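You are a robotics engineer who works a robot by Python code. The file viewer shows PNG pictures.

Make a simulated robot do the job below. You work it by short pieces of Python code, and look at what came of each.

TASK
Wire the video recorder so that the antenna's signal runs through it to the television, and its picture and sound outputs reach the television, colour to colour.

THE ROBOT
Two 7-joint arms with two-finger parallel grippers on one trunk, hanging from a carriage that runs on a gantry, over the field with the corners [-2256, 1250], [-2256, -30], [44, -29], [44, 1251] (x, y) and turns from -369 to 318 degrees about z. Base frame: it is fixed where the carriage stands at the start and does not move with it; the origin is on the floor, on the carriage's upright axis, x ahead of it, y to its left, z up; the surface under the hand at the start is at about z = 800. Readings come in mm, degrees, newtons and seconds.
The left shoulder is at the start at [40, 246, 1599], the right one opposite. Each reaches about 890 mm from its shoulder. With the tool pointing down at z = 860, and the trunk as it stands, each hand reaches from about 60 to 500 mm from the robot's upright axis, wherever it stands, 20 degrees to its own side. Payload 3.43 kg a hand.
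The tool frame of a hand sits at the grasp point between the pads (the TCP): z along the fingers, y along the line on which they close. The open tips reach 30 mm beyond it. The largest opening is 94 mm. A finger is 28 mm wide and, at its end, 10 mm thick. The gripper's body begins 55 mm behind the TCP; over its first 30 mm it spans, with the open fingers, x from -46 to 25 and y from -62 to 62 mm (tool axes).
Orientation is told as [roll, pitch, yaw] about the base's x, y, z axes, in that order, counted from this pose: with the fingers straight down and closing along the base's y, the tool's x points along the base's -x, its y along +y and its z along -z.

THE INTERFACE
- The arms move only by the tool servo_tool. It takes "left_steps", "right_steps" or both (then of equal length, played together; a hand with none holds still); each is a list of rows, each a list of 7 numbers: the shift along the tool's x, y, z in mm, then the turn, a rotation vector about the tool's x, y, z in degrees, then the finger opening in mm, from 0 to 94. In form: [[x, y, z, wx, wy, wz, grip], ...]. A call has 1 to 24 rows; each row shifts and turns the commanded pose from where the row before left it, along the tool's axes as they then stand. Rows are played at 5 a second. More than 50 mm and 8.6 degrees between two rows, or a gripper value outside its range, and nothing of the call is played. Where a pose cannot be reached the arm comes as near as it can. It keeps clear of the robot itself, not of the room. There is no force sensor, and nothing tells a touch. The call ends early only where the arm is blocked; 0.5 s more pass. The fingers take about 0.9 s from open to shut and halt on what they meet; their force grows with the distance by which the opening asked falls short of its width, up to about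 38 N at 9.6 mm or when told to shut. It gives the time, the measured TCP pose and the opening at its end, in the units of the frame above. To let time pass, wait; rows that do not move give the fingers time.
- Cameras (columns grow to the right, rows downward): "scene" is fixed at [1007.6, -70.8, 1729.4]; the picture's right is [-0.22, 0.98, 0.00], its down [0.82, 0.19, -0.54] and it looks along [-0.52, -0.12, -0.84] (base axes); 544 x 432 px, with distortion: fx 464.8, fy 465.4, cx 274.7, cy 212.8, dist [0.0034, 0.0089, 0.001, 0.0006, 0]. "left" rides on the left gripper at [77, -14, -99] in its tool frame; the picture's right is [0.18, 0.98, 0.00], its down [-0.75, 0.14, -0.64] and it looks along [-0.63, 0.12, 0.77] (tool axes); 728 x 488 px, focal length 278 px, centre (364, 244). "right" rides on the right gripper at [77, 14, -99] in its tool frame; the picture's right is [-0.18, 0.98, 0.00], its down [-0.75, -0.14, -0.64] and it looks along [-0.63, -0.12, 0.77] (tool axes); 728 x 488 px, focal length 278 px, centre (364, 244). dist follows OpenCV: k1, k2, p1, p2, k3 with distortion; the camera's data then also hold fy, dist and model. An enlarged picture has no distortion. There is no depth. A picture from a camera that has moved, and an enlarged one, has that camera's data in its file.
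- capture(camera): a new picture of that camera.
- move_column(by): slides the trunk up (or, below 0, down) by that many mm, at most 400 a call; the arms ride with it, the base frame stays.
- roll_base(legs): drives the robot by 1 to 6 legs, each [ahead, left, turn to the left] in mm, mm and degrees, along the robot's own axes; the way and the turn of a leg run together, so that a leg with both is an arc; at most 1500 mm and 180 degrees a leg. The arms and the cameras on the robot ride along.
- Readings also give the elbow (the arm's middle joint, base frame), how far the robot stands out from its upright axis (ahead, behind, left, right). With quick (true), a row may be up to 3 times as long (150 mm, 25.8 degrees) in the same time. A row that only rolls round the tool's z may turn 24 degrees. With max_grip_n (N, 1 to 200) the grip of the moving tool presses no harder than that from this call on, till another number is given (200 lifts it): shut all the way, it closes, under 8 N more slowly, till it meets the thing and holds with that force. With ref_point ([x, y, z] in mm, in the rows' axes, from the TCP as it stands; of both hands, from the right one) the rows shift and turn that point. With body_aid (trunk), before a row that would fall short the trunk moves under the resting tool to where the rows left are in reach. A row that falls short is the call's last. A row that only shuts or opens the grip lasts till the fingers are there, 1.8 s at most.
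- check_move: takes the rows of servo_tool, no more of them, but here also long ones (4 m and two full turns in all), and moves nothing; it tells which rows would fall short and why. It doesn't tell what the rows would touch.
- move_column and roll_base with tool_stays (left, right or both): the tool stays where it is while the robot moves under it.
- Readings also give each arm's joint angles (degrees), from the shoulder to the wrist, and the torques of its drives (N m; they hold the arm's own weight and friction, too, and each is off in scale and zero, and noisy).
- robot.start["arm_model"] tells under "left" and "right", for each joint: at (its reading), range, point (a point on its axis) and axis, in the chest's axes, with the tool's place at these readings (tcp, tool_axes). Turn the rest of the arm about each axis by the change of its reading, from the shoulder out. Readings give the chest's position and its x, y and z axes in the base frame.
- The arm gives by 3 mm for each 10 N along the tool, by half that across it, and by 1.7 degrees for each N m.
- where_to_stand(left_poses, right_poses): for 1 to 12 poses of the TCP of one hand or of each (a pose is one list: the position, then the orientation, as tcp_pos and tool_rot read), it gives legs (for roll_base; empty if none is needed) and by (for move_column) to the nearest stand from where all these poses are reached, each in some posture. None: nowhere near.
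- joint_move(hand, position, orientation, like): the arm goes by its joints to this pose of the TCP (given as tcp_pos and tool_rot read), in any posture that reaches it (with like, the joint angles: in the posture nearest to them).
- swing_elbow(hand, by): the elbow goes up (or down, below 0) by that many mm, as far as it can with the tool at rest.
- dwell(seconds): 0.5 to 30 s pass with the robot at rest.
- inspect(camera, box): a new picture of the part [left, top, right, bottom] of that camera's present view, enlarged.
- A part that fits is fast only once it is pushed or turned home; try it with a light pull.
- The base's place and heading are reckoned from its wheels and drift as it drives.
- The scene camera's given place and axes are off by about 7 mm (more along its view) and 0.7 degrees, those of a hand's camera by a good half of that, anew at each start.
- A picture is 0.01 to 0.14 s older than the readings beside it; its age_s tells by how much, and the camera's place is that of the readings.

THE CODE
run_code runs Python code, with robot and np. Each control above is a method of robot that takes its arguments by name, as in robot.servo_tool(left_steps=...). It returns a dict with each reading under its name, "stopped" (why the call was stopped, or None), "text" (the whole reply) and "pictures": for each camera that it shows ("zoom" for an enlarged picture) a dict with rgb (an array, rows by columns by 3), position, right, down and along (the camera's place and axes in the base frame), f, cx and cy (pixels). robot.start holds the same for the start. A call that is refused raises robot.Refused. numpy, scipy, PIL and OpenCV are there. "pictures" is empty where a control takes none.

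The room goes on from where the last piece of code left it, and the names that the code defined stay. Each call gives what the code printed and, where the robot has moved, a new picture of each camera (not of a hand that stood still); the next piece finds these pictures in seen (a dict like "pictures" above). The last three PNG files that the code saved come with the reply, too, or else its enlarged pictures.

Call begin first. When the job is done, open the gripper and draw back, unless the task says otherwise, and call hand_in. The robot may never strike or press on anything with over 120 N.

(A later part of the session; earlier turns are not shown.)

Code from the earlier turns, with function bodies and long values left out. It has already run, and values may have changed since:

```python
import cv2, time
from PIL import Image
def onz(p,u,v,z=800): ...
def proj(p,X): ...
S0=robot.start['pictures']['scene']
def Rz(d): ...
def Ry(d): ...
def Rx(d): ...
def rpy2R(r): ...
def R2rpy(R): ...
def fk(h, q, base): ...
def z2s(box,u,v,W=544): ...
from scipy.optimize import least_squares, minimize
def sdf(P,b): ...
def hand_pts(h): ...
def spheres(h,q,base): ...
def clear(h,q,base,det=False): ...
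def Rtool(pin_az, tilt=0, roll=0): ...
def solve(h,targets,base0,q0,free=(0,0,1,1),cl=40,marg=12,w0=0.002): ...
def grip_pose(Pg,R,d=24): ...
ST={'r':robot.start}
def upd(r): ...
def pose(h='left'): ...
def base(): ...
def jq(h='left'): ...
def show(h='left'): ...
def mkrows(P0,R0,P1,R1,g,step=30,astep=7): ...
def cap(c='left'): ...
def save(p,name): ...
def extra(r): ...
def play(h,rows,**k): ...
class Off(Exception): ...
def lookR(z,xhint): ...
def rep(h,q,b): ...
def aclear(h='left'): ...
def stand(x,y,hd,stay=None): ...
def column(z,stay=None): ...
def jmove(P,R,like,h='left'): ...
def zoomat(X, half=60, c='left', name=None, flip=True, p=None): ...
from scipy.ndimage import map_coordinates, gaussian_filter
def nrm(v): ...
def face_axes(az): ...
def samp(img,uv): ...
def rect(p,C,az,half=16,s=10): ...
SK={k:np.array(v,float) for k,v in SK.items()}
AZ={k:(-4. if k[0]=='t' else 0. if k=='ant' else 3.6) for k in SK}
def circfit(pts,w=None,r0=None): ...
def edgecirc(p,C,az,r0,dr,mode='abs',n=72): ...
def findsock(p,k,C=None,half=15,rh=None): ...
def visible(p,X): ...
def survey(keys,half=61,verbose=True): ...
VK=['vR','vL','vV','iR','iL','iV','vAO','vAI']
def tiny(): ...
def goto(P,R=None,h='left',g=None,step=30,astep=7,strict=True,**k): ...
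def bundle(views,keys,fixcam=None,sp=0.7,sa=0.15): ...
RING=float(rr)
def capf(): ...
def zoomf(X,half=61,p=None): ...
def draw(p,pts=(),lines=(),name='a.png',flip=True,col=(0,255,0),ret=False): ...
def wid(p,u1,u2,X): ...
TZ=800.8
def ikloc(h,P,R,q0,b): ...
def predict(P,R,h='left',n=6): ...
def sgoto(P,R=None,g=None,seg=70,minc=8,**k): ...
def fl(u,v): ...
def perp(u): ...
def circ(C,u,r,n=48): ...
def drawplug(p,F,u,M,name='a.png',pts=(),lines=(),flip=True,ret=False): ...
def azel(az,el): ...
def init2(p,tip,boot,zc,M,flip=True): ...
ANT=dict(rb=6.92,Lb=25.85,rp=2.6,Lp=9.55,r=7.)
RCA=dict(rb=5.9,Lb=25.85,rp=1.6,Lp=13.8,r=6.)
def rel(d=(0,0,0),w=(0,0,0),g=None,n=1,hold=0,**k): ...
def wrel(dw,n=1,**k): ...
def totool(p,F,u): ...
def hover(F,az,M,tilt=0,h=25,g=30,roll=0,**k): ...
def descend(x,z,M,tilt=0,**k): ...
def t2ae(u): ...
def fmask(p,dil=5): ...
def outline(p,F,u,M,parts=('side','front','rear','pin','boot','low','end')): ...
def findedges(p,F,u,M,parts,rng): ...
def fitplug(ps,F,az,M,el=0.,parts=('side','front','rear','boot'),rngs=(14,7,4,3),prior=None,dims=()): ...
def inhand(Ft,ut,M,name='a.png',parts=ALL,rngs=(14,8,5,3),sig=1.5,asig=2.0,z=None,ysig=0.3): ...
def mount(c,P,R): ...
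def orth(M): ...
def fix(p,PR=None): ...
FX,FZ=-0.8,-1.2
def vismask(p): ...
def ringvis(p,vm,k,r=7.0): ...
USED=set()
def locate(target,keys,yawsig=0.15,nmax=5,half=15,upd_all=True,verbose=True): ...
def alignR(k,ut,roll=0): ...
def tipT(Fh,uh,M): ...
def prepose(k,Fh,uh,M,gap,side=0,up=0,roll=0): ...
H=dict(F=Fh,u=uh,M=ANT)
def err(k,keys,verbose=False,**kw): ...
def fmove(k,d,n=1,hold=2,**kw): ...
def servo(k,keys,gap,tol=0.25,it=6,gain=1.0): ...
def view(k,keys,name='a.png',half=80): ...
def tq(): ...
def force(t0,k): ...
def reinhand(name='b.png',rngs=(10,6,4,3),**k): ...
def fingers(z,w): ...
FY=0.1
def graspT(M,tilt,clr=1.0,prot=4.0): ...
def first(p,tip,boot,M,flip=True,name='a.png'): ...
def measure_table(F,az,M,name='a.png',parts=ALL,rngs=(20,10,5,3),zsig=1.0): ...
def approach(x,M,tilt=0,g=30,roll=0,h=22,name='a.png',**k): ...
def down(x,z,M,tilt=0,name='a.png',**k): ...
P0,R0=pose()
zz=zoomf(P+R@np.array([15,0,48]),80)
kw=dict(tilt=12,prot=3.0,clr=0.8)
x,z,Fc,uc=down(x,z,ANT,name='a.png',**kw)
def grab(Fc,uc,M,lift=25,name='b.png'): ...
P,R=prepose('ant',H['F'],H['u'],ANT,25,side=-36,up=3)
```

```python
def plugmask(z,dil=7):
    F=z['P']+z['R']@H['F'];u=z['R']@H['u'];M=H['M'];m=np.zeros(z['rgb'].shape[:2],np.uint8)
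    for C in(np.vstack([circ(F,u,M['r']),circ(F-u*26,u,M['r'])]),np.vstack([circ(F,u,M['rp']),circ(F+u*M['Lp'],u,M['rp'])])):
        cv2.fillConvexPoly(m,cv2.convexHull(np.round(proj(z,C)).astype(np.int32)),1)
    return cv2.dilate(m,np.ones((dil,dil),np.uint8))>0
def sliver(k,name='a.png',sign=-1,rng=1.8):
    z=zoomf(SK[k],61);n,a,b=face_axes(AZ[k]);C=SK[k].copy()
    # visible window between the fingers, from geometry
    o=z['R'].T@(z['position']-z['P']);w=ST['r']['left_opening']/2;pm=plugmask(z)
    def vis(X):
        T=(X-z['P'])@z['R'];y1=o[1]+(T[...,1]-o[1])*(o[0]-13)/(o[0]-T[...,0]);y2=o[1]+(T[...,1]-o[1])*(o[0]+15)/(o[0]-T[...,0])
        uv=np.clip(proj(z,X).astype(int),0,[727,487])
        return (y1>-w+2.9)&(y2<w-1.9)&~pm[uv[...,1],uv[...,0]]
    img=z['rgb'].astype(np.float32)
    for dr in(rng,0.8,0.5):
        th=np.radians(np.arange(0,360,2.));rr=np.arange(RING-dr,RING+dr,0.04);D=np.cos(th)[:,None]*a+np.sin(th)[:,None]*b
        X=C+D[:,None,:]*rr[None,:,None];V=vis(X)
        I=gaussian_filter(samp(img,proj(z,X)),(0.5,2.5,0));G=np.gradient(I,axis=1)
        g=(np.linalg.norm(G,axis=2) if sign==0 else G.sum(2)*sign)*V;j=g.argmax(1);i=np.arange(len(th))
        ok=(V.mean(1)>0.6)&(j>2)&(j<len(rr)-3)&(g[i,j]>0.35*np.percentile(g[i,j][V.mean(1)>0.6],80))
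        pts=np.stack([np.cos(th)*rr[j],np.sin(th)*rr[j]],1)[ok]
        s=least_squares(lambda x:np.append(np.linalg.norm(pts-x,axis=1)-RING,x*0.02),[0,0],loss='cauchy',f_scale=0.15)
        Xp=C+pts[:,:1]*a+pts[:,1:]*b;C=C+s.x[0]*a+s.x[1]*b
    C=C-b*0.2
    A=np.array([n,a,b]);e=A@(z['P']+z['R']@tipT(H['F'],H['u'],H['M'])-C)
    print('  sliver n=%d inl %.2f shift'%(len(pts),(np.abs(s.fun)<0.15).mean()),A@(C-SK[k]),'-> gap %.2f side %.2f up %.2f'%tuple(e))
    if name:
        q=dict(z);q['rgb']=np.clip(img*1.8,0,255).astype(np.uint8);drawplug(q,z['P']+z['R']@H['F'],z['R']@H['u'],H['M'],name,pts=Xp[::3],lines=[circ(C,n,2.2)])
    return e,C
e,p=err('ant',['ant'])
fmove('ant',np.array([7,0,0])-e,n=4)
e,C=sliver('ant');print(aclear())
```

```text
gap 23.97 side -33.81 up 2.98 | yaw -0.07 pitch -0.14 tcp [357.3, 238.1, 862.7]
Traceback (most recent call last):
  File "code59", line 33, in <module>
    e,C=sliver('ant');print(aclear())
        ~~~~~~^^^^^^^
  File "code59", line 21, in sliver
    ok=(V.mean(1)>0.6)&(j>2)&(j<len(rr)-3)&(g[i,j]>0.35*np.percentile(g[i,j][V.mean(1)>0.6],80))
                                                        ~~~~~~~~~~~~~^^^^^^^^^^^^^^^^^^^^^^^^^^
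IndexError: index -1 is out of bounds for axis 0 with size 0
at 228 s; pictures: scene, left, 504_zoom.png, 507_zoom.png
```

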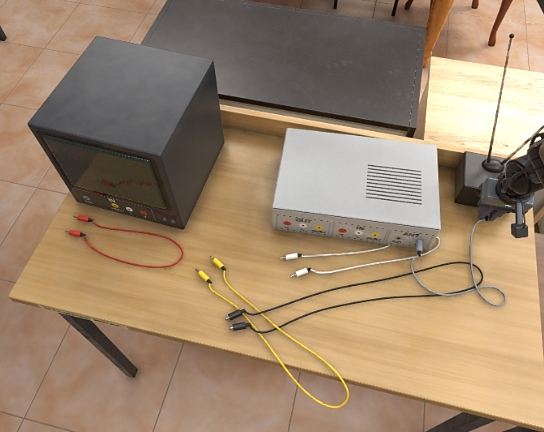

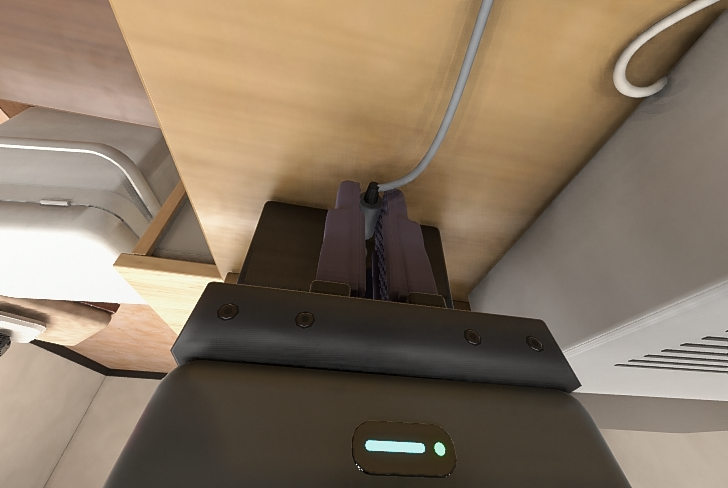

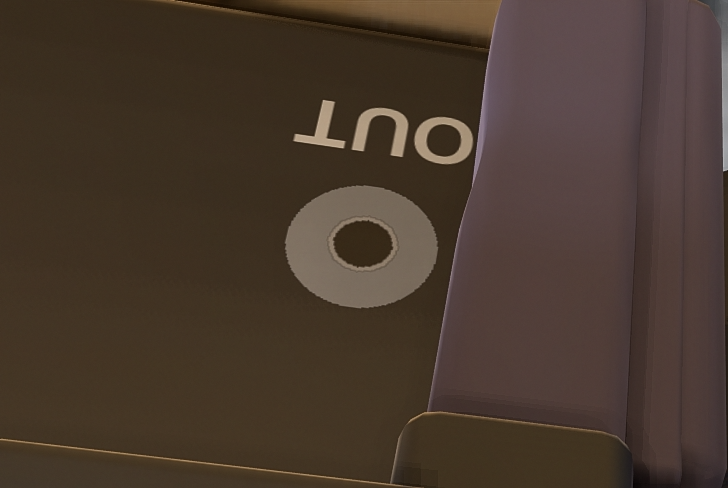

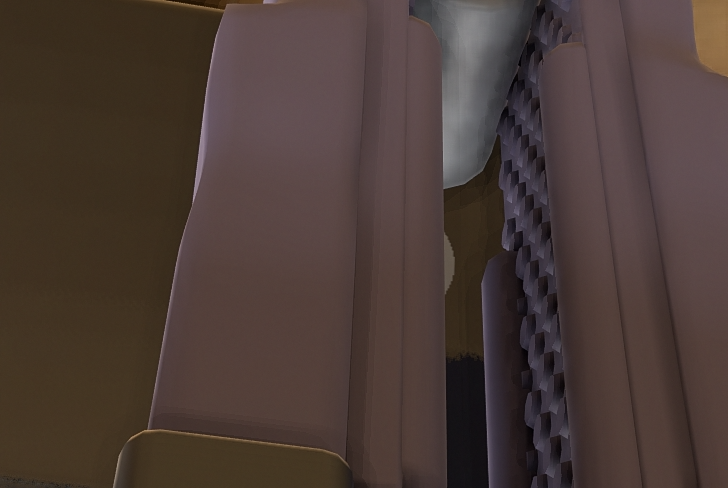

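```python
def sliver(k,name='a.png',sign=-1,rng=1.8,off=None):
    z=zoomf(SK[k],61);n,a,b=face_axes(AZ[k]);C=SK[k].copy()
    bad=plugmask(z)|fmask(z,3)
    def vis(X):
        uv=np.clip(proj(z,X).astype(int),0,[727,487]);return ~bad[uv[...,1],uv[...,0]]
    img=z['rgb'].astype(np.float32)
    for dr in(rng,0.9,0.6):
        th=np.radians(np.arange(100,260,1.5));rr=np.arange(RING-dr,RING+dr,0.04);D=np.cos(th)[:,None]*a+np.sin(th)[:,None]*b
        X=C+D[:,None,:]*rr[None,:,None];V=vis(X)
        I=gaussian_filter(samp(img,proj(z,X)),(0.5,2.0,0));G=np.gradient(I,axis=1)
        g=(np.linalg.norm(G,axis=2) if sign==0 else G.sum(2)*sign)*V;j=g.argmax(1);i=np.arange(len(th))
        jm=np.clip(j-3,0,len(rr)-1);jp=np.clip(j+3,0,len(rr)-1)
        ok=V[i,jm]&V[i,jp]&(j>2)&(j<len(rr)-3)
        if ok.sum()<6: print('  sliver: not seen');return None,None
        ok&=g[i,j]>0.4*np.percentile(g[i,j][ok],85)
        pts=np.stack([np.cos(th)*rr[j],np.sin(th)*rr[j]],1)[ok]
        s=least_squares(lambda x:np.append(np.linalg.norm(pts-x,axis=1)-RING,x*0.02),[0,0],loss='cauchy',f_scale=0.15)
        Xp=C+pts[:,:1]*a+pts[:,1:]*b;C=C+s.x[0]*a+s.x[1]*b
    C=C-b*0.2
    A=np.array([n,a,b]);e=A@(z['P']+z['R']@tipT(H['F'],H['u'],H['M'])-C)
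    print('  sliver n=%d inl %.2f shift'%(len(pts),(np.abs(s.fun)<0.15).mean()),A@(C-SK[k]),'-> gap %.2f side %.2f up %.2f'%tuple(e))
    if name:
        q=dict(z);q['rgb']=np.clip(img*1.8,0,255).astype(np.uint8);drawplug(q,z['P']+z['R']@H['F'],z['R']@H['u'],H['M'],name,pts=Xp[::6],lines=[circ(C,n,2.2)])
    return e,C
def dead(k):
    p=capf();A=np.array(face_axes(AZ[k]));e=A@(p['P']+p['R']@tipT(H['F'],H['u'],H['M'])-SK[k]);print('  by readings',e);return e
dead('ant');e,C=sliver('ant')
```

```text
by readings [ 8.19 -3.24 -0.61]
  sliver n=47 inl 0.90 shift [ 0.   -1.46  1.42] -> gap 8.19 side -1.78 up -2.03
at 228 s; pictures: a.png
```

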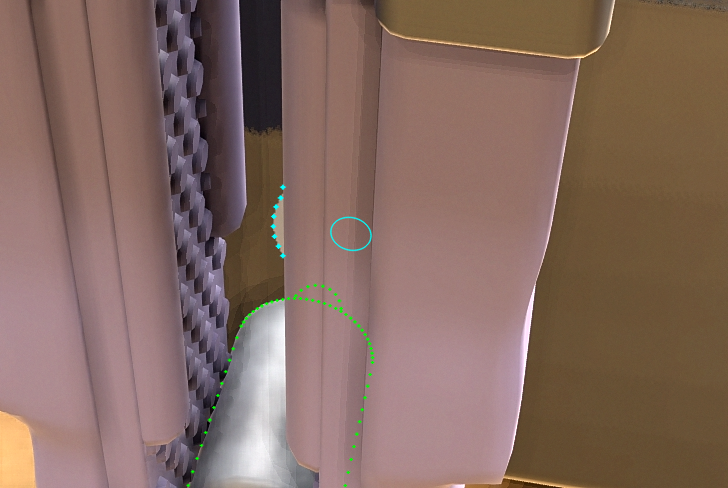

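```python
fmove('ant',(-4,1.9,1.5));dead('ant');e,C=sliver('ant',name=None,rng=2.5)
for i in range(3):
    if np.hypot(e[1],e[2])<0.45: break
    fmove('ant',np.array([3,0,0])*0.7-e*0.7);dead('ant');e,C=sliver('ant',name=None,rng=2.5)
e,C=sliver('ant',rng=2.5)
```

```text
by readings [ 4.42 -1.04  0.73]
  sliver n=62 inl 0.98 shift [ 0.   -0.87  0.65] -> gap 4.42 side -0.17 up 0.07
  sliver n=62 inl 0.98 shift [ 0.   -0.87  0.65] -> gap 4.42 side -0.17 up 0.08
at 229 s; pictures: scene, left, a.png
```

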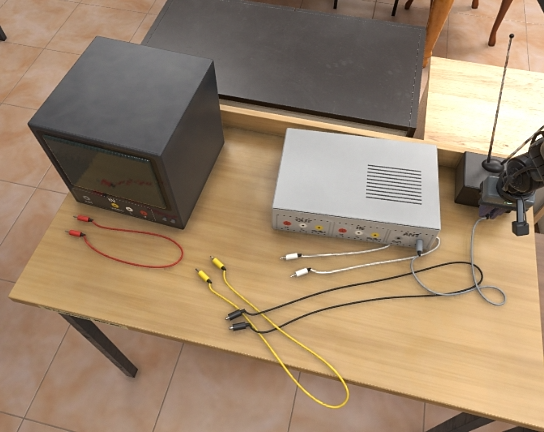

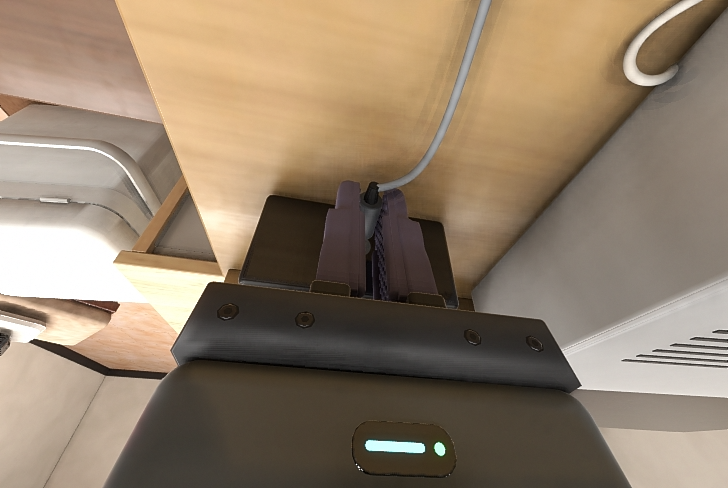

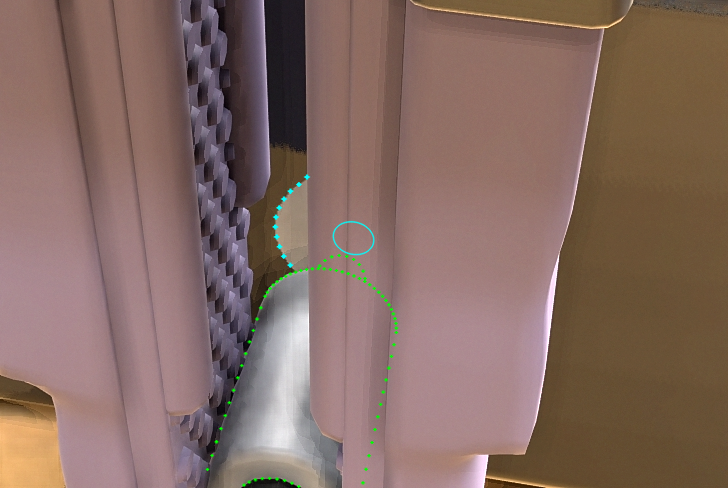

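```python
def boxedge(Cg):
    n,a,b=face_axes(AZ['ant']);z=zoomf(Cg+a*38-b*35,61);tip=z['P']+z['R']@tipT(H['F'],H['u'],H['M'])
    s=np.arange(-14,8,0.05);ys=np.linspace(32,48,9);zt=tip[2]-35.0
    X=Cg+s[None,:,None]*n+ys[:,None,None]*a;X[...,2]=zt
    I=gaussian_filter(samp(z['rgb'].astype(np.float32),proj(z,X)).mean(0),(3,0)).sum(1);j=np.gradient(I).argmax()
    return float((tip-Cg)@n-s[j]),s[j]
Cg=SK['ant'].copy();g0,s0=boxedge(Cg);print(g0,s0);off=4.2-g0
t0=tq()
for i in range(8):
    fmove('ant',(-3,0,0));e=dead('ant');g,s=boxedge(Cg);f=force(t0,'ant');print('     gap to box %.2f box moved %.2f'%(g+off,s-s0),'force',f)
    if g+off<-9.3 or abs(f[0])>16 or s-s0<-6: break
view('ant',[],half=110)
```

```text
6.621418428702093 -2.1999999999998323
  by readings [1.74 0.4  0.34]
     gap to box 2.07 box moved -0.55 force [ 0.67 -0.81  2.31]
  by readings [ 0.83 -0.83  1.14]
     gap to box -0.25 box moved 0.85 force [-0.58  1.39 -2.41]
  by readings [-1.77 -0.93  1.5 ]
     gap to box -1.84 box moved -0.15 force [-1.93  0.95 -0.63]
  by readings [-3.66  0.42  1.46]
     gap to box -3.14 box moved -0.75 force [-4.87  1.16 -1.81]
  by readings [-4.86 -0.13  1.31]
     gap to box -4.58 box moved -0.50 force [-7.06  1.96 -2.38]
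  by readings [-6.18 -0.74  0.74]
     gap to box -5.60 box moved -0.80 force [-10.04   1.18  -2.73]
  by readings [-8.15 -0.77  0.85]
     gap to box -8.77 box moved 0.40 force [-8.07  2.29 -3.57]
  by readings [-9.39 -1.88  1.02]
     gap to box -9.92 box moved 0.30 force [-9.04  1.24 -2.3 ]
at 235 s; pictures: scene, left, a.png
```

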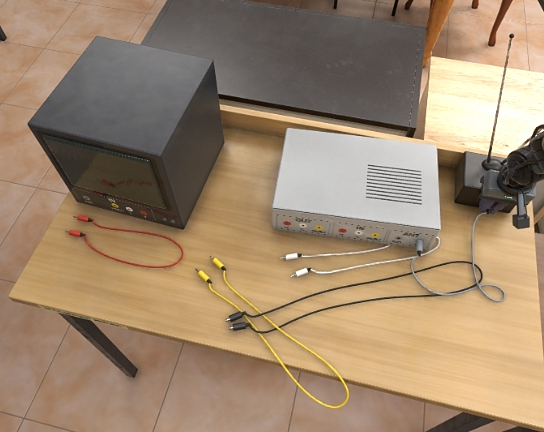

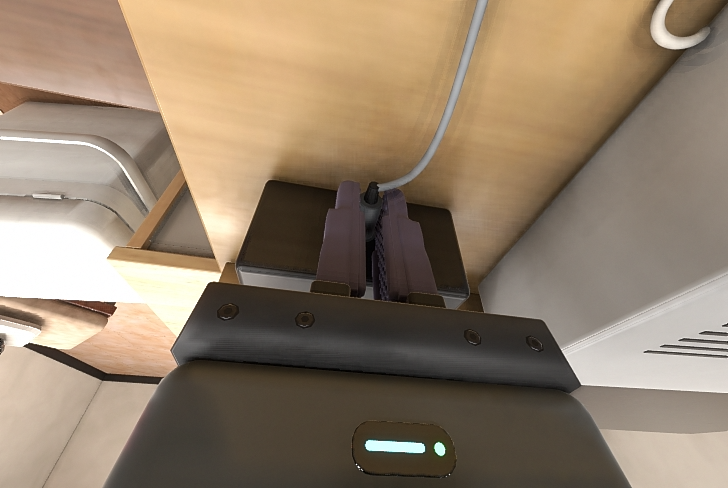

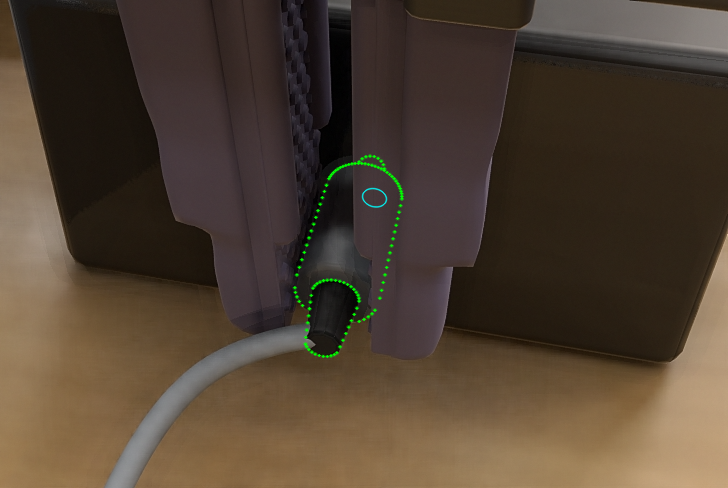

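```python
for d in(-2.5,8,4,3):
    fmove('ant',(d,0,0),n=2);e=dead('ant');g,s=boxedge(Cg);f=force(t0,'ant');print('     gap to box %.2f box moved %.2f'%(g+off,s-s0),'force',f)
fmove('ant',(-3,0,0))
rel(g=28,hold=3);wrel((15,0,40),n=3,hold=1);USED.add('ant')
sgoto((385,315,875),Rtool(-130,15),g=94);rel(hold=3);show();print(aclear())
z=zoomf(SK['ant']+[12,0,-5],61);draw(z)
```

```text
by readings [-10.62   0.37   0.22]
     gap to box -9.84 box moved -1.00 force [-12.1   -0.58   2.09]
  by readings [-10.29   0.46   0.92]
     gap to box -9.86 box moved -0.65 force [-3.3  -0.74  0.31]
  by readings [-10.7   -0.29   1.69]
     gap to box -9.77 box moved -1.15 force [3.2  0.48 0.49]
  by readings [-10.18  -0.09   1.85]
     gap to box -9.80 box moved -0.60 force [ 6.45  0.6  -0.58]
t 246.4 left [384.6, 314.7, 874.5] [-0.1, -14.9, -130.0] open 93.5 q [-45.4, 66.9, -74.6, 82.3, 35.1, 4.9, 14.5] elb [516.4, 248.1, 1379.7] base [  39.9  -26.4  -67.1 1498.2]
{'ant': (163, 69), 'rods': (90, 51)}
at 246 s; pictures: scene, left, a.png
```

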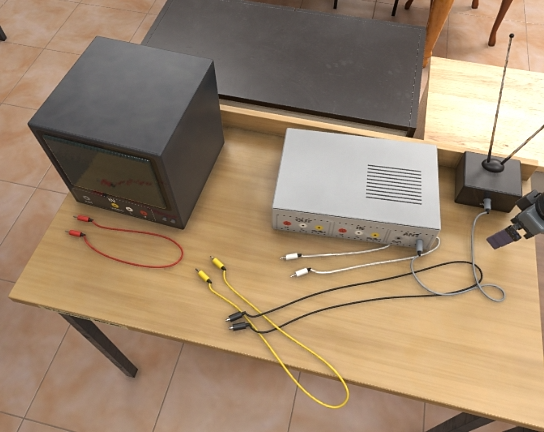

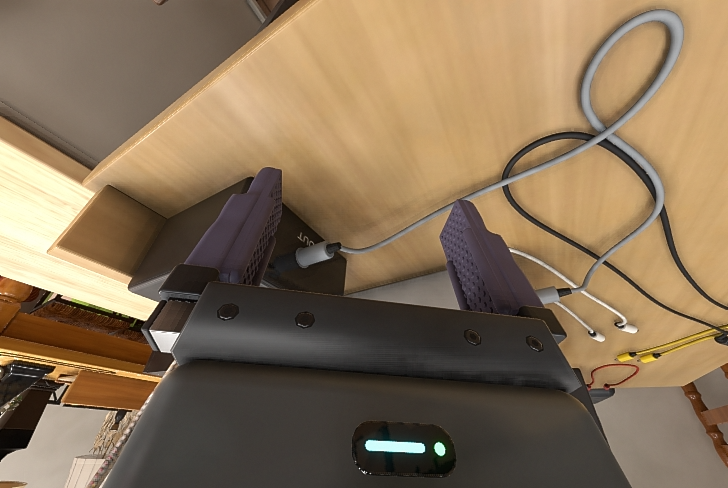

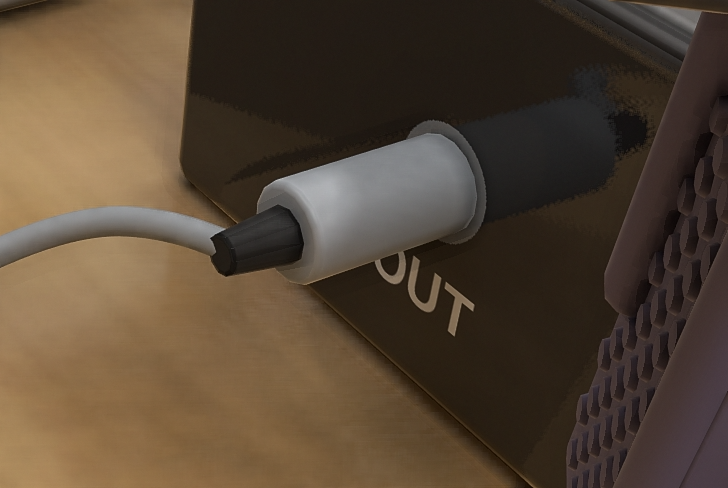

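```python
sgoto((470,280,950),Rtool(-140,10))
sgoto((560,40,930),Rtool(-176,10));show()
p,St=locate('iV',VK,yawsig=1.5,half=15);print(SK['vL'],SK['vAO'],AZ['vL'])
WP=capf();draw(WP,name='a.png')
sgoto((545,-100,885),Rtool(-100,0));show();print(aclear())
zz=zoomf((555,-125,807),100);draw(zz,name='b.png')
```

```text
t 250.1 left [562.8, 37.8, 930.6] [0.2, -10.0, -176.1] open 93.5 q [-20.9, 87.7, -46.5, 100.6, -25.6, -2.3, -15.1] elb [597.8, 155.7, 1456.9] base [  39.9  -26.3  -67.1 1498.2]
locate iV ['iV', 'iL', 'vAO', 'iR', 'vR'] shift [0.81 0.01 0.4  0.15 0.02] sd [0.26 0.08 0.23] rms 0.34
[ 468.35 -130.26  839.6 ] [451.1   79.67 839.6 ] 4.71348239411174
t 252.8 left [544.8, -97.9, 886.5] [-0.1, -0.1, -99.9] open 93.5 q [-6.0, 62.3, -35.5, 92.8, -48.9, -29.2, 56.7] elb [552.8, 137.3, 1323.4] base [  40.   -26.4  -67.1 1498.2]
{'vcr': (151, 58)}
at 253 s; pictures: scene, left, a.png, b.png
```

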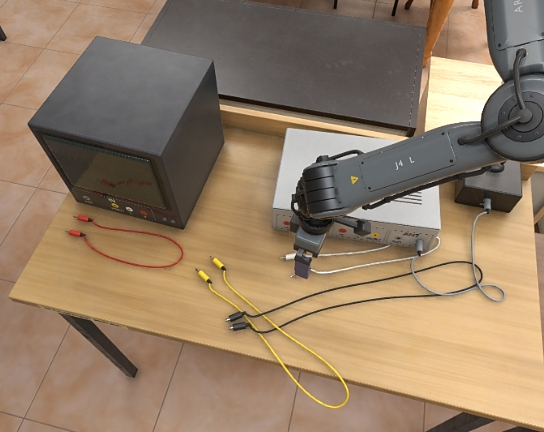

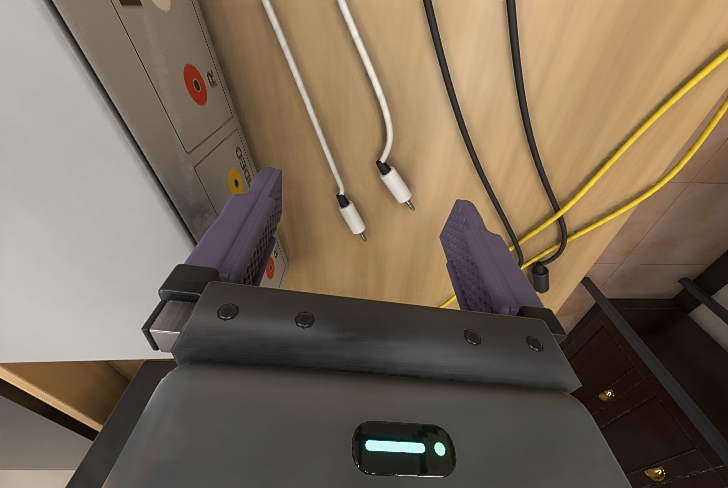

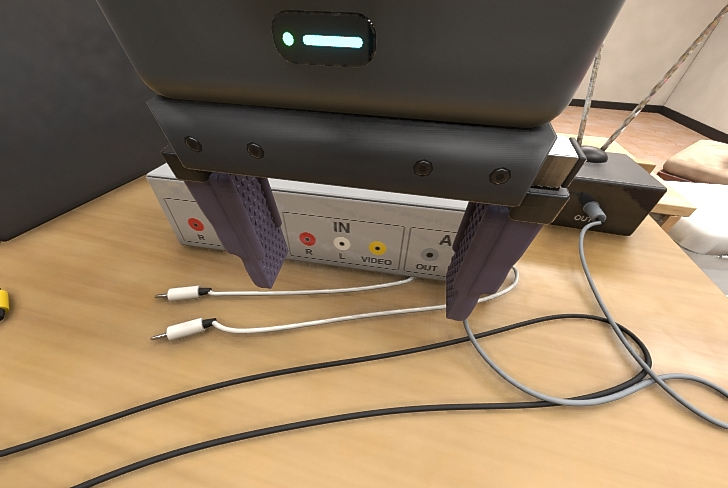

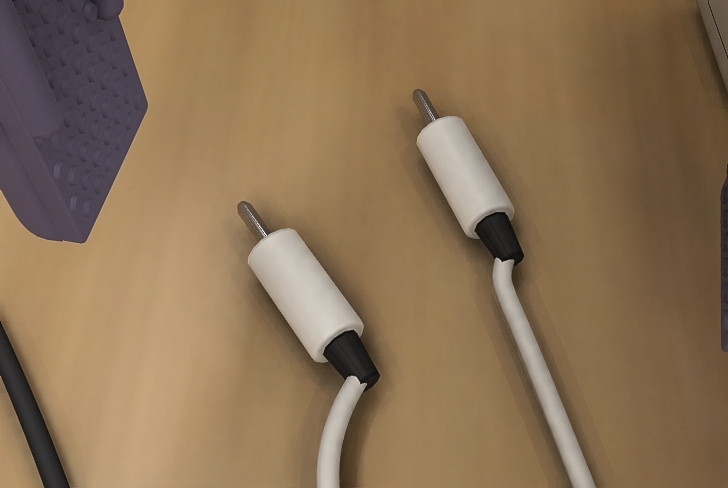

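```python
x=first(zz,(418,90),(512,257),RCA,name=None)
kw=dict(tilt=0,prot=3.5,clr=0.8)
x,z=approach(x,RCA,g=26,name=None,**kw)
x,z,Fc,uc=down(x,z,RCA,name='a.png',**kw);print(aclear())
ENT=onz(WP,*fl(411,278),TZ+2);print('entry',ENT)
```

```text
first 48.9 [ 539.22 -153.99  806.87  -65.3     0.26] 0.1
plug [ 539.61 -153.21  807.01  -65.28   -0.41] sd [0.09 0.13 0.2 ] med 0.22
{'vcr': (112, 21)} [ -3.7  50.1 -30.   83.7 -51.  -36.2  82.4]
 to go [  1.29   0.54 -20.94] yaw err -0.02
plug [ 538.74 -153.54  806.2   -65.34   -0.47] sd [0.09 0.13 0.19] med 0.23
 to go [ 0.23  0.66 -6.22] yaw err -0.05
plug [ 538.96 -153.93  806.99  -65.35   -0.43] sd [0.09 0.13 0.18] med 0.25
 at grasp [-18.23  -0.63  23.23] want [-18.3   0.1  23.6] world [-0.69 -0.24  0.37]
{'vcr': (93, 0)}
entry [450.14  66.34 802.8 ]
at 257 s; pictures: scene, left, a.png
```

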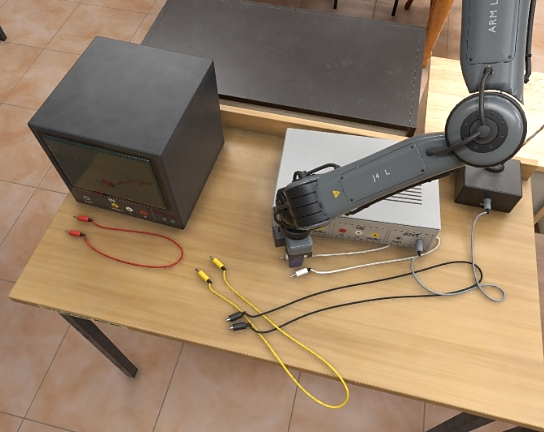

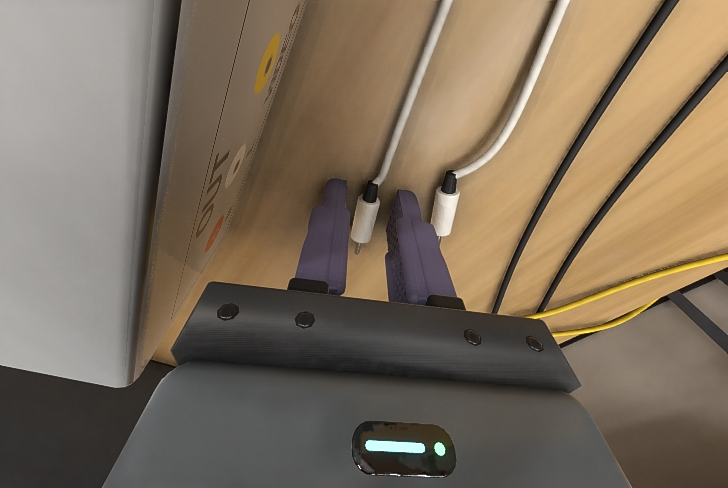

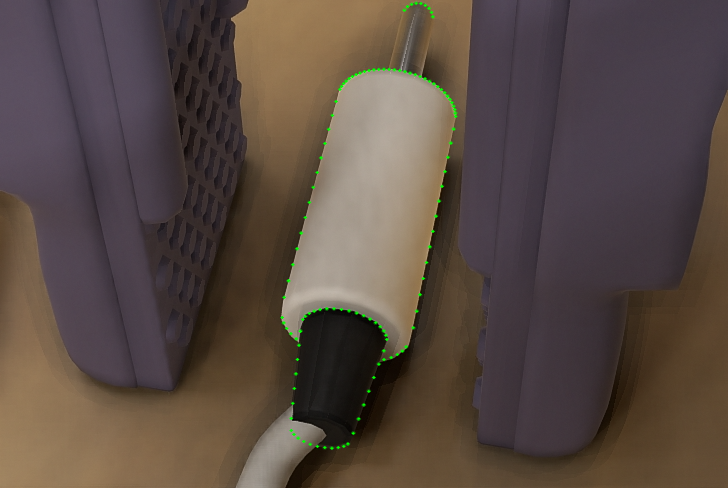

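```python
grab(Fc,uc,RCA,lift=25,name=None)
def bootpose(B,az,tilt=0):
    R=Rtool(az,tilt);return np.array(B,float)-R@(H['F']-H['u']*36),R
for ang,az in((-48,-48),(-25,-30),(-3,-20)):
    B=ENT+Rz(ang)@np.array([188.,0,0]);B[2]=832;goto(*bootpose(B,az),step=10,astep=4)
rel(hold=2);show();t0=tq();P0,_=pose()
def wforce(t0):
    P,R,pts,axs=fk('left',jq(),base());J=np.cross(axs,(P+R@H['F']-pts))/1000
    return np.linalg.lstsq(J,tq()-t0,rcond=None)[0]
cmd=0
for i in range(5):
    wrel((7,0,0),n=2,hold=2);cmd+=7;f=wforce(t0);print(cmd,pose()[0]-P0,f)
    if cmd-(pose()[0]-P0)[0]>8: break
zs=zoomat((400,262),75,c='scene');save(zs,'a.png')
```

```text
opening 10.5
inhand F [-17.64   0.18  22.92] dF [ 0.58  0.08 -0.31] tilt 0.25 yaw 0.09 sd [0.14 0.16 0.28 0.1  0.28] med 0.27
t 268.9 left [655.2, 48.4, 853.7] [-0.1, 0.0, -19.8] open 10.5 q [-29.1, 59.4, -9.4, 72.2, -42.9, -13.7, 107.9] elb [524.0, 195.4, 1329.6] base [  39.3  -25.6  -67.1 1497.7]
7 [6.9 1.  0.4] [ 0.16 -0.6   1.28]
14 [11.7  2.1 -1.7] [ 4.3  -1.19 -1.07]
21 [14.7  2.3 -1.7] [10.28 -2.35 -2.32]
28 [17.6  4.3 -3.3] [15.31 -2.61 -0.97]
at 273 s; pictures: scene, left, a.png
```

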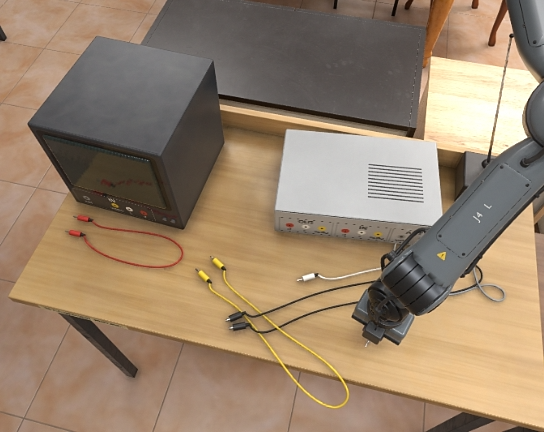

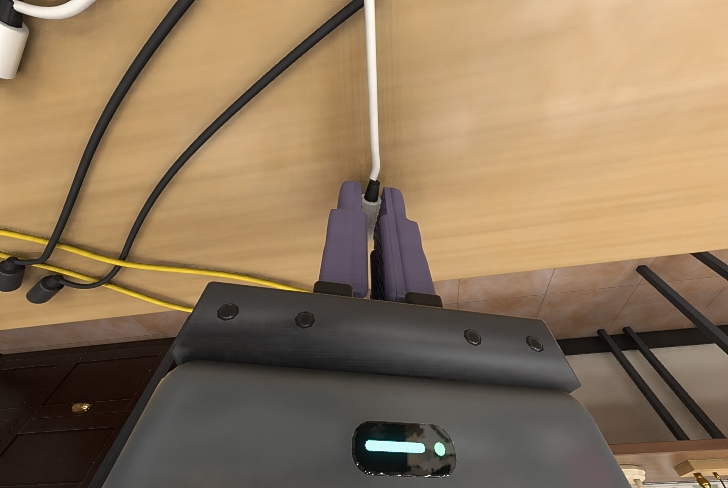

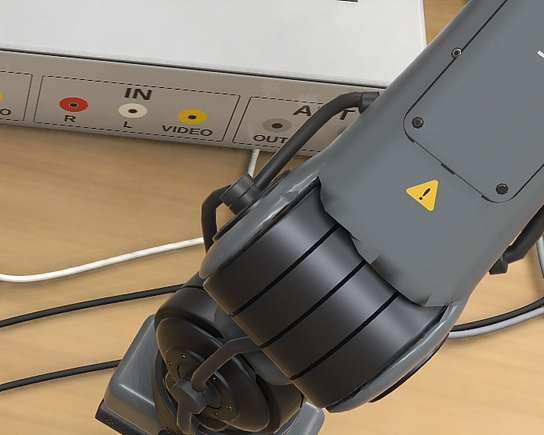

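```python
wrel((-14,0,0),n=2,hold=2);print(pose()[0]-P0,wforce(t0))
ps=cap('scene')
def cmp(ps,box=(260,115,460,270),name='a.png',s=4):
    a=S0['rgb'][box[1]:box[3],box[0]:box[2]];b=ps['rgb'][box[1]:box[3],box[0]:box[2]]
    a=cv2.resize(a,None,fx=s,fy=s,interpolation=cv2.INTER_CUBIC).mean(2);b=cv2.resize(b,None,fx=s,fy=s,interpolation=cv2.INTER_CUBIC).mean(2)
    Image.fromarray(np.stack([a,b,b],-1).astype(np.uint8)).save(name)
cmp(ps)
```

```text
[12.2  2.2  0.5] [ 3.32 -0.53  0.95]
at 274 s; pictures: scene, left, a.png
```

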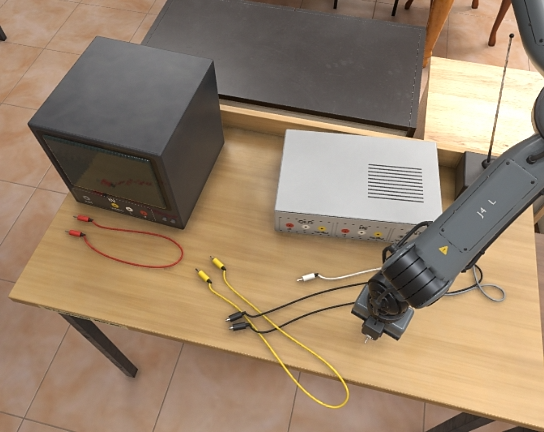

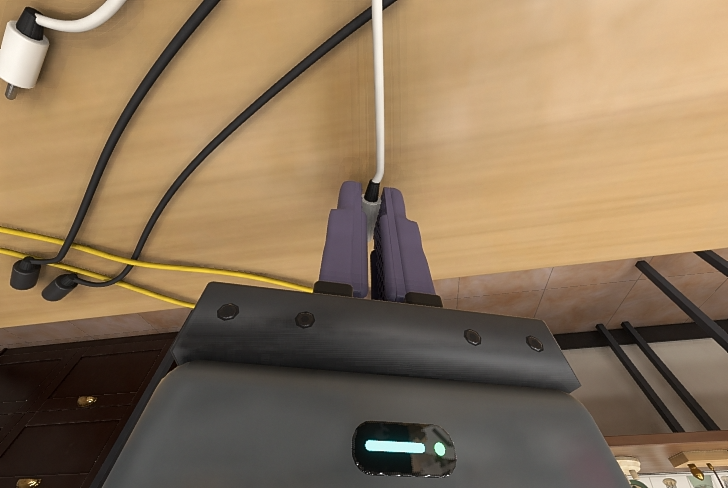

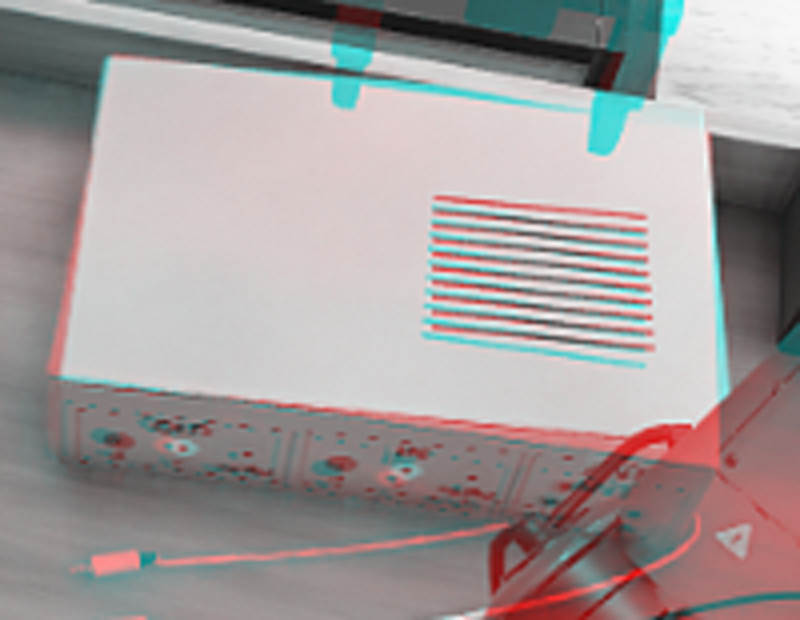

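```python
B=np.array([600,20,850.]);goto(*bootpose(B,-60),step=10,astep=5)
B=np.array([580,15,870.]);goto(*bootpose(B,-130,10),step=10,astep=5)
B=np.array([585,15,865.]);goto(*bootpose(B,-185,20),step=10,astep=5);rel(hold=2);show()
z=zoomf((440,115,810),100);draw(z,name='a.png')
zs=zoomat((425,240),46,c='scene');save(zs,'b.png')
cmp(cap('scene'),name='c.png')
```

```text
t 283.2 left [575.9, 15.8, 893.6] [0.0, -20.2, 175.3] open 10.5 q [-9.4, 72.8, -41.9, 80.5, -48.7, 7.0, -36.0] elb [576.9, 150.9, 1375.5] base [  38.9  -24.8  -67.1 1496.6]
at 283 s; pictures: scene, left, a.png, b.png, c.png
```

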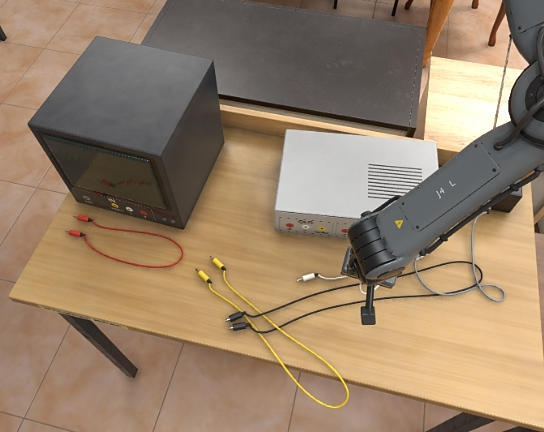

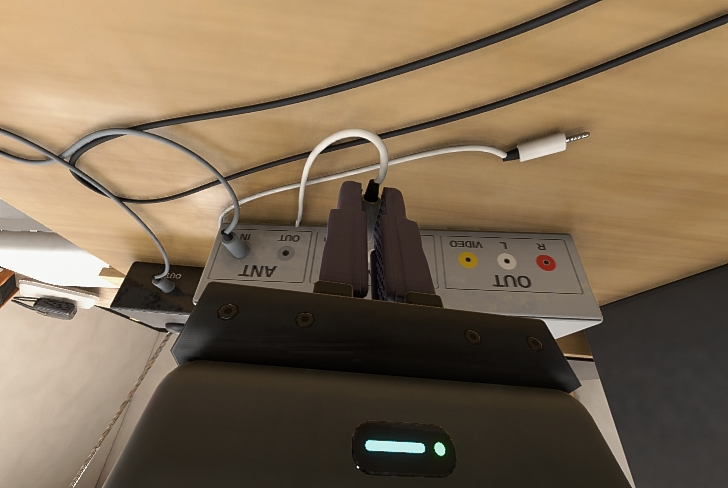

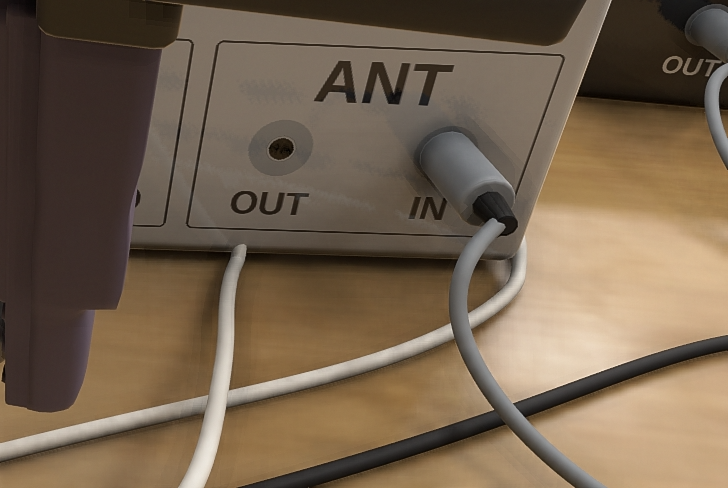

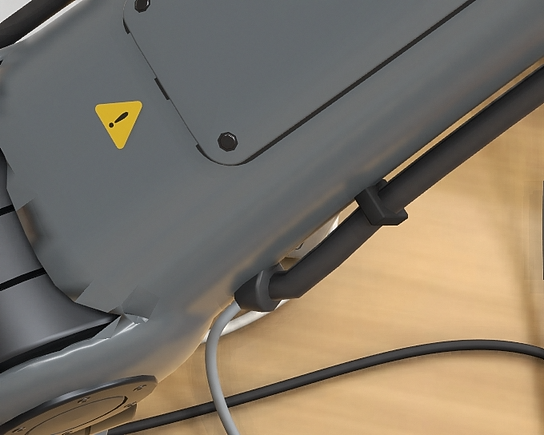

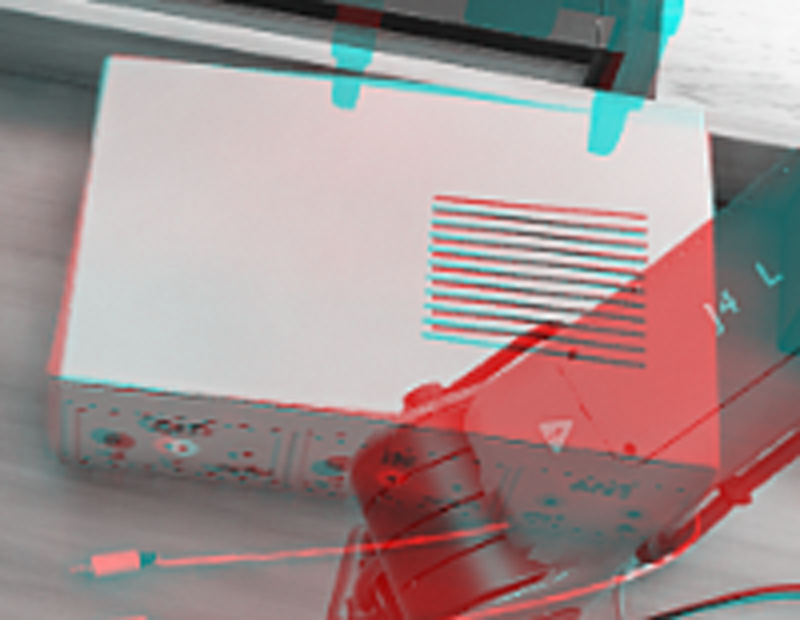

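```python
def putdown(B,az,tilt=None,g=28):
    tilt=np.degrees(np.arctan2(H['u'][2],-H['u'][0])) if tilt is None else tilt
    B=np.array([B[0],B[1],TZ+H['M']['r']+12.]);goto(*bootpose(B,az,tilt),step=10,astep=5);rel(hold=1)
    p=capf();zc=(p['P']+p['R']@H['F'])[2];wrel((0,0,TZ+H['M']['r']+0.7-zc),n=2,hold=2)
    rel(g=g,hold=4);wrel((0,0,30),n=2,hold=1)
B=np.array([560,-40,860.]);goto(*bootpose(B,-110,0),step=10,astep=5)
putdown((530,-85),-75)
sgoto((560,100,960),Rtool(-110,0),g=94)
sgoto((470,235,930),Rtool(-125,15));show();print(aclear())
z=zoomf((410,165,805),100);draw(z,name='a.png');ZS1=z
```

```text
t 296.8 left [470.1, 235.0, 929.3] [0.3, -14.9, -125.3] open 93.8 q [-58.3, 84.5, -55.4, 97.9, 30.5, 3.4, 23.7] elb [574.8, 200.5, 1450.8] base [  40.6  -26.3  -67.1 1496.1]
{}
at 297 s; pictures: scene, left, a.png
```

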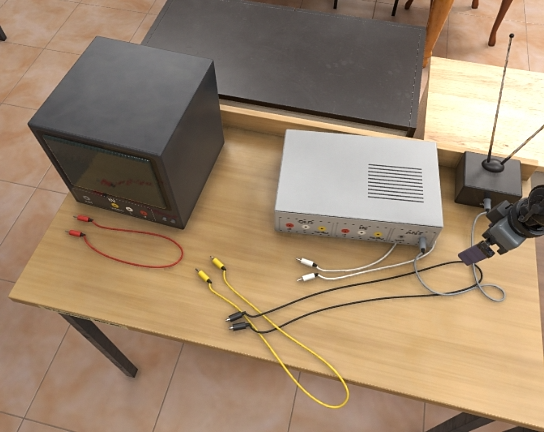

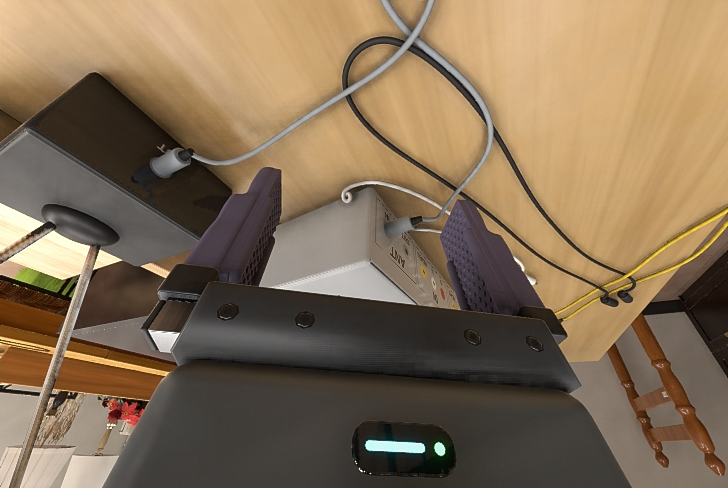

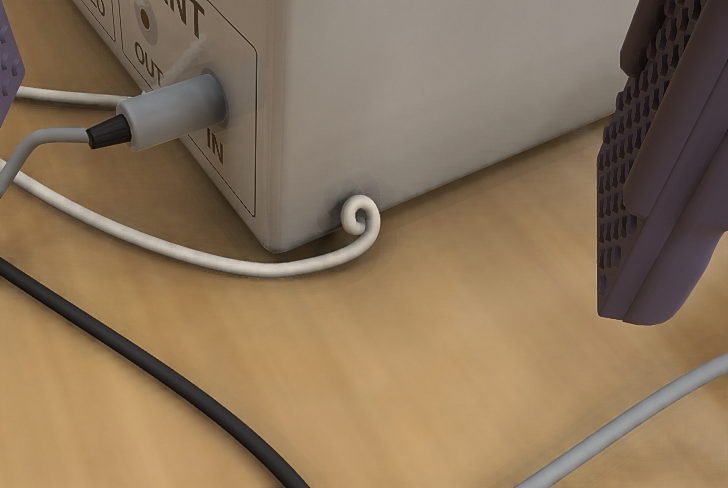

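```python
print('exit',onz(ZS1,*fl(362,232),TZ+3),'corner',onz(ZS1,*fl(275,252),TZ+3),'side',onz(ZS1,*fl(600,122),TZ+3))
for uv in((340,257),(280,270),(200,258),(100,225),(0,170)): print(onz(ZS1,*fl(*uv),TZ+3))
sgoto((560,100,950),Rtool(-170,10))
sgoto((575,-60,900),Rtool(-200,5));show()
locate('iV',VK,yawsig=2.5,half=22);print(SK['vR'],SK['vAO'],AZ['vL'])
sgoto((555,-120,890),Rtool(-250,0));show();print(aclear())
zz=zoomf((555,-90,807),100);draw(zz,name='b.png')
```

```text
exit [407.91 159.61 803.8 ] corner [433.59 157.08 803.8 ] side [312.71 145.77 803.8 ]
[417.91 165.65 803.8 ]
[434.98 163.57 803.8 ]
[453.27 151.23 803.8 ]
[474.73 128.83 803.8 ]
[495.72  95.59 803.8 ]
t 300.2 left [571.9, -58.8, 899.8] [0.2, -5.2, 160.0] open 93.8 q [-10.7, 66.7, -30.8, 90.0, -51.5, -19.2, -45.8] elb [559.7, 151.3, 1351.9] base [  39.6  -25.7  -67.1 1499.5]
locate iV ['vV'] shift [-1.39  6.86 -3.47  0.   -0.03] sd [5.25 0.45 0.73] rms 0.14
[ 469.99 -159.12  836.13] [449.74  86.54 836.13] 4.685704778498049
t 302.1 left [556.5, -120.2, 889.9] [-0.2, 0.2, 109.9] open 93.8 q [2.7, 62.4, -42.9, 89.8, -49.8, -27.6, -91.6] elb [562.9, 115.6, 1327.0] base [  39.4  -25.9  -67.1 1499.5]
{'vcr': (157, 62)}
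at 302 s; pictures: scene, left, b.png
```

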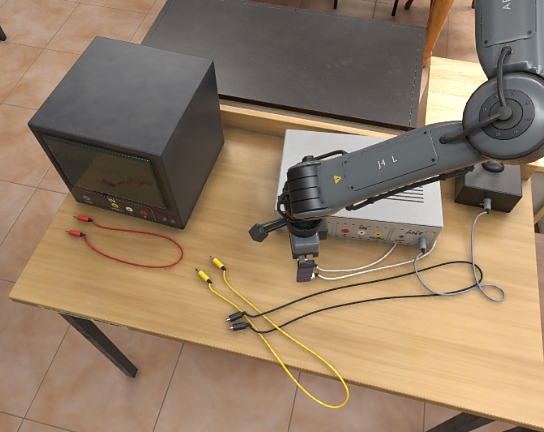

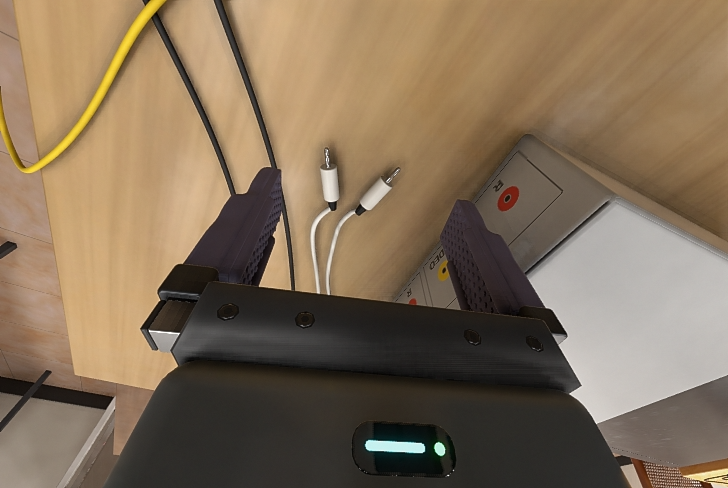

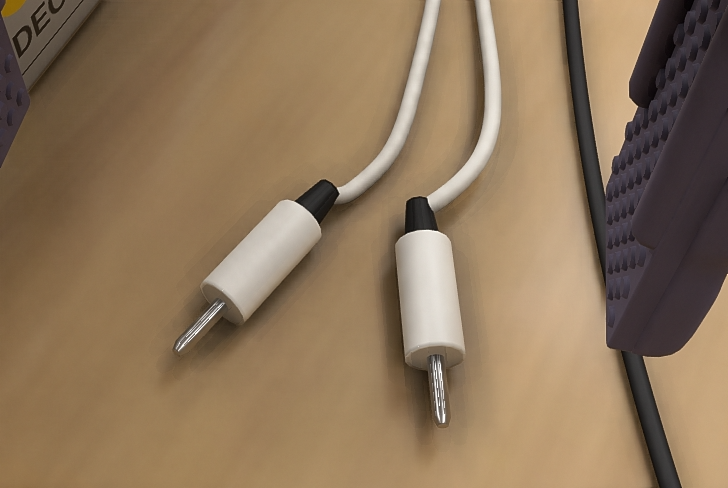

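```python
F,az,L=init2(zz,(176,352),(330,186),TZ+6,RCA);print(F,az,L)
Cb=F-azel(az,0)*13;R=Rtool(az+180);Gt=np.array([FX,FY,23.6])
sgoto(Cb-R@Gt+[0,0,25],R,g=24);rel(hold=2);print(aclear())
p=capf();wrel(Cb-(p['P']+p['R']@Gt)+[0,0,4],n=2,hold=2)
p=capf();wrel(Cb-(p['P']+p['R']@Gt),hold=2)
z=zoomf(Cb,61);draw(z,name='a.png')
rel(g=0,hold=3);print(ST['r']['left_opening']);wrel((8,0,30),n=3)
ENT=np.array([444.,72,803])
BT=np.array([FX-23,FY,23.6])
def rpose(rad,azm,el,tilt=0):
    R=Rtool(180+azm,tilt);return ENT+azel(azm,el)*rad-R@BT,R
sgoto(*rpose(180,-30,22),step=10,astep=5);sgoto(*rpose(188,8,30),step=10,astep=5);rel(hold=2);show()
z=zoomf(ENT+[0,45,10],110);draw(z,name='b.png')
```

```text
[ 537.08 -116.52  806.8 ] -97.7786630944472 49.573672148813976
{'vcr': (119, 26)}
10.6
t 315.2 left [629.3, 99.2, 920.9] [-0.1, 0.1, -172.5] open 10.6 q [-38.6, 89.0, -37.5, 93.1, -14.1, -4.0, -15.0] elb [596.6, 158.7, 1465.3] base [  39.9  -26.   -67.1 1500.6]
at 315 s; pictures: scene, left, a.png, b.png
```

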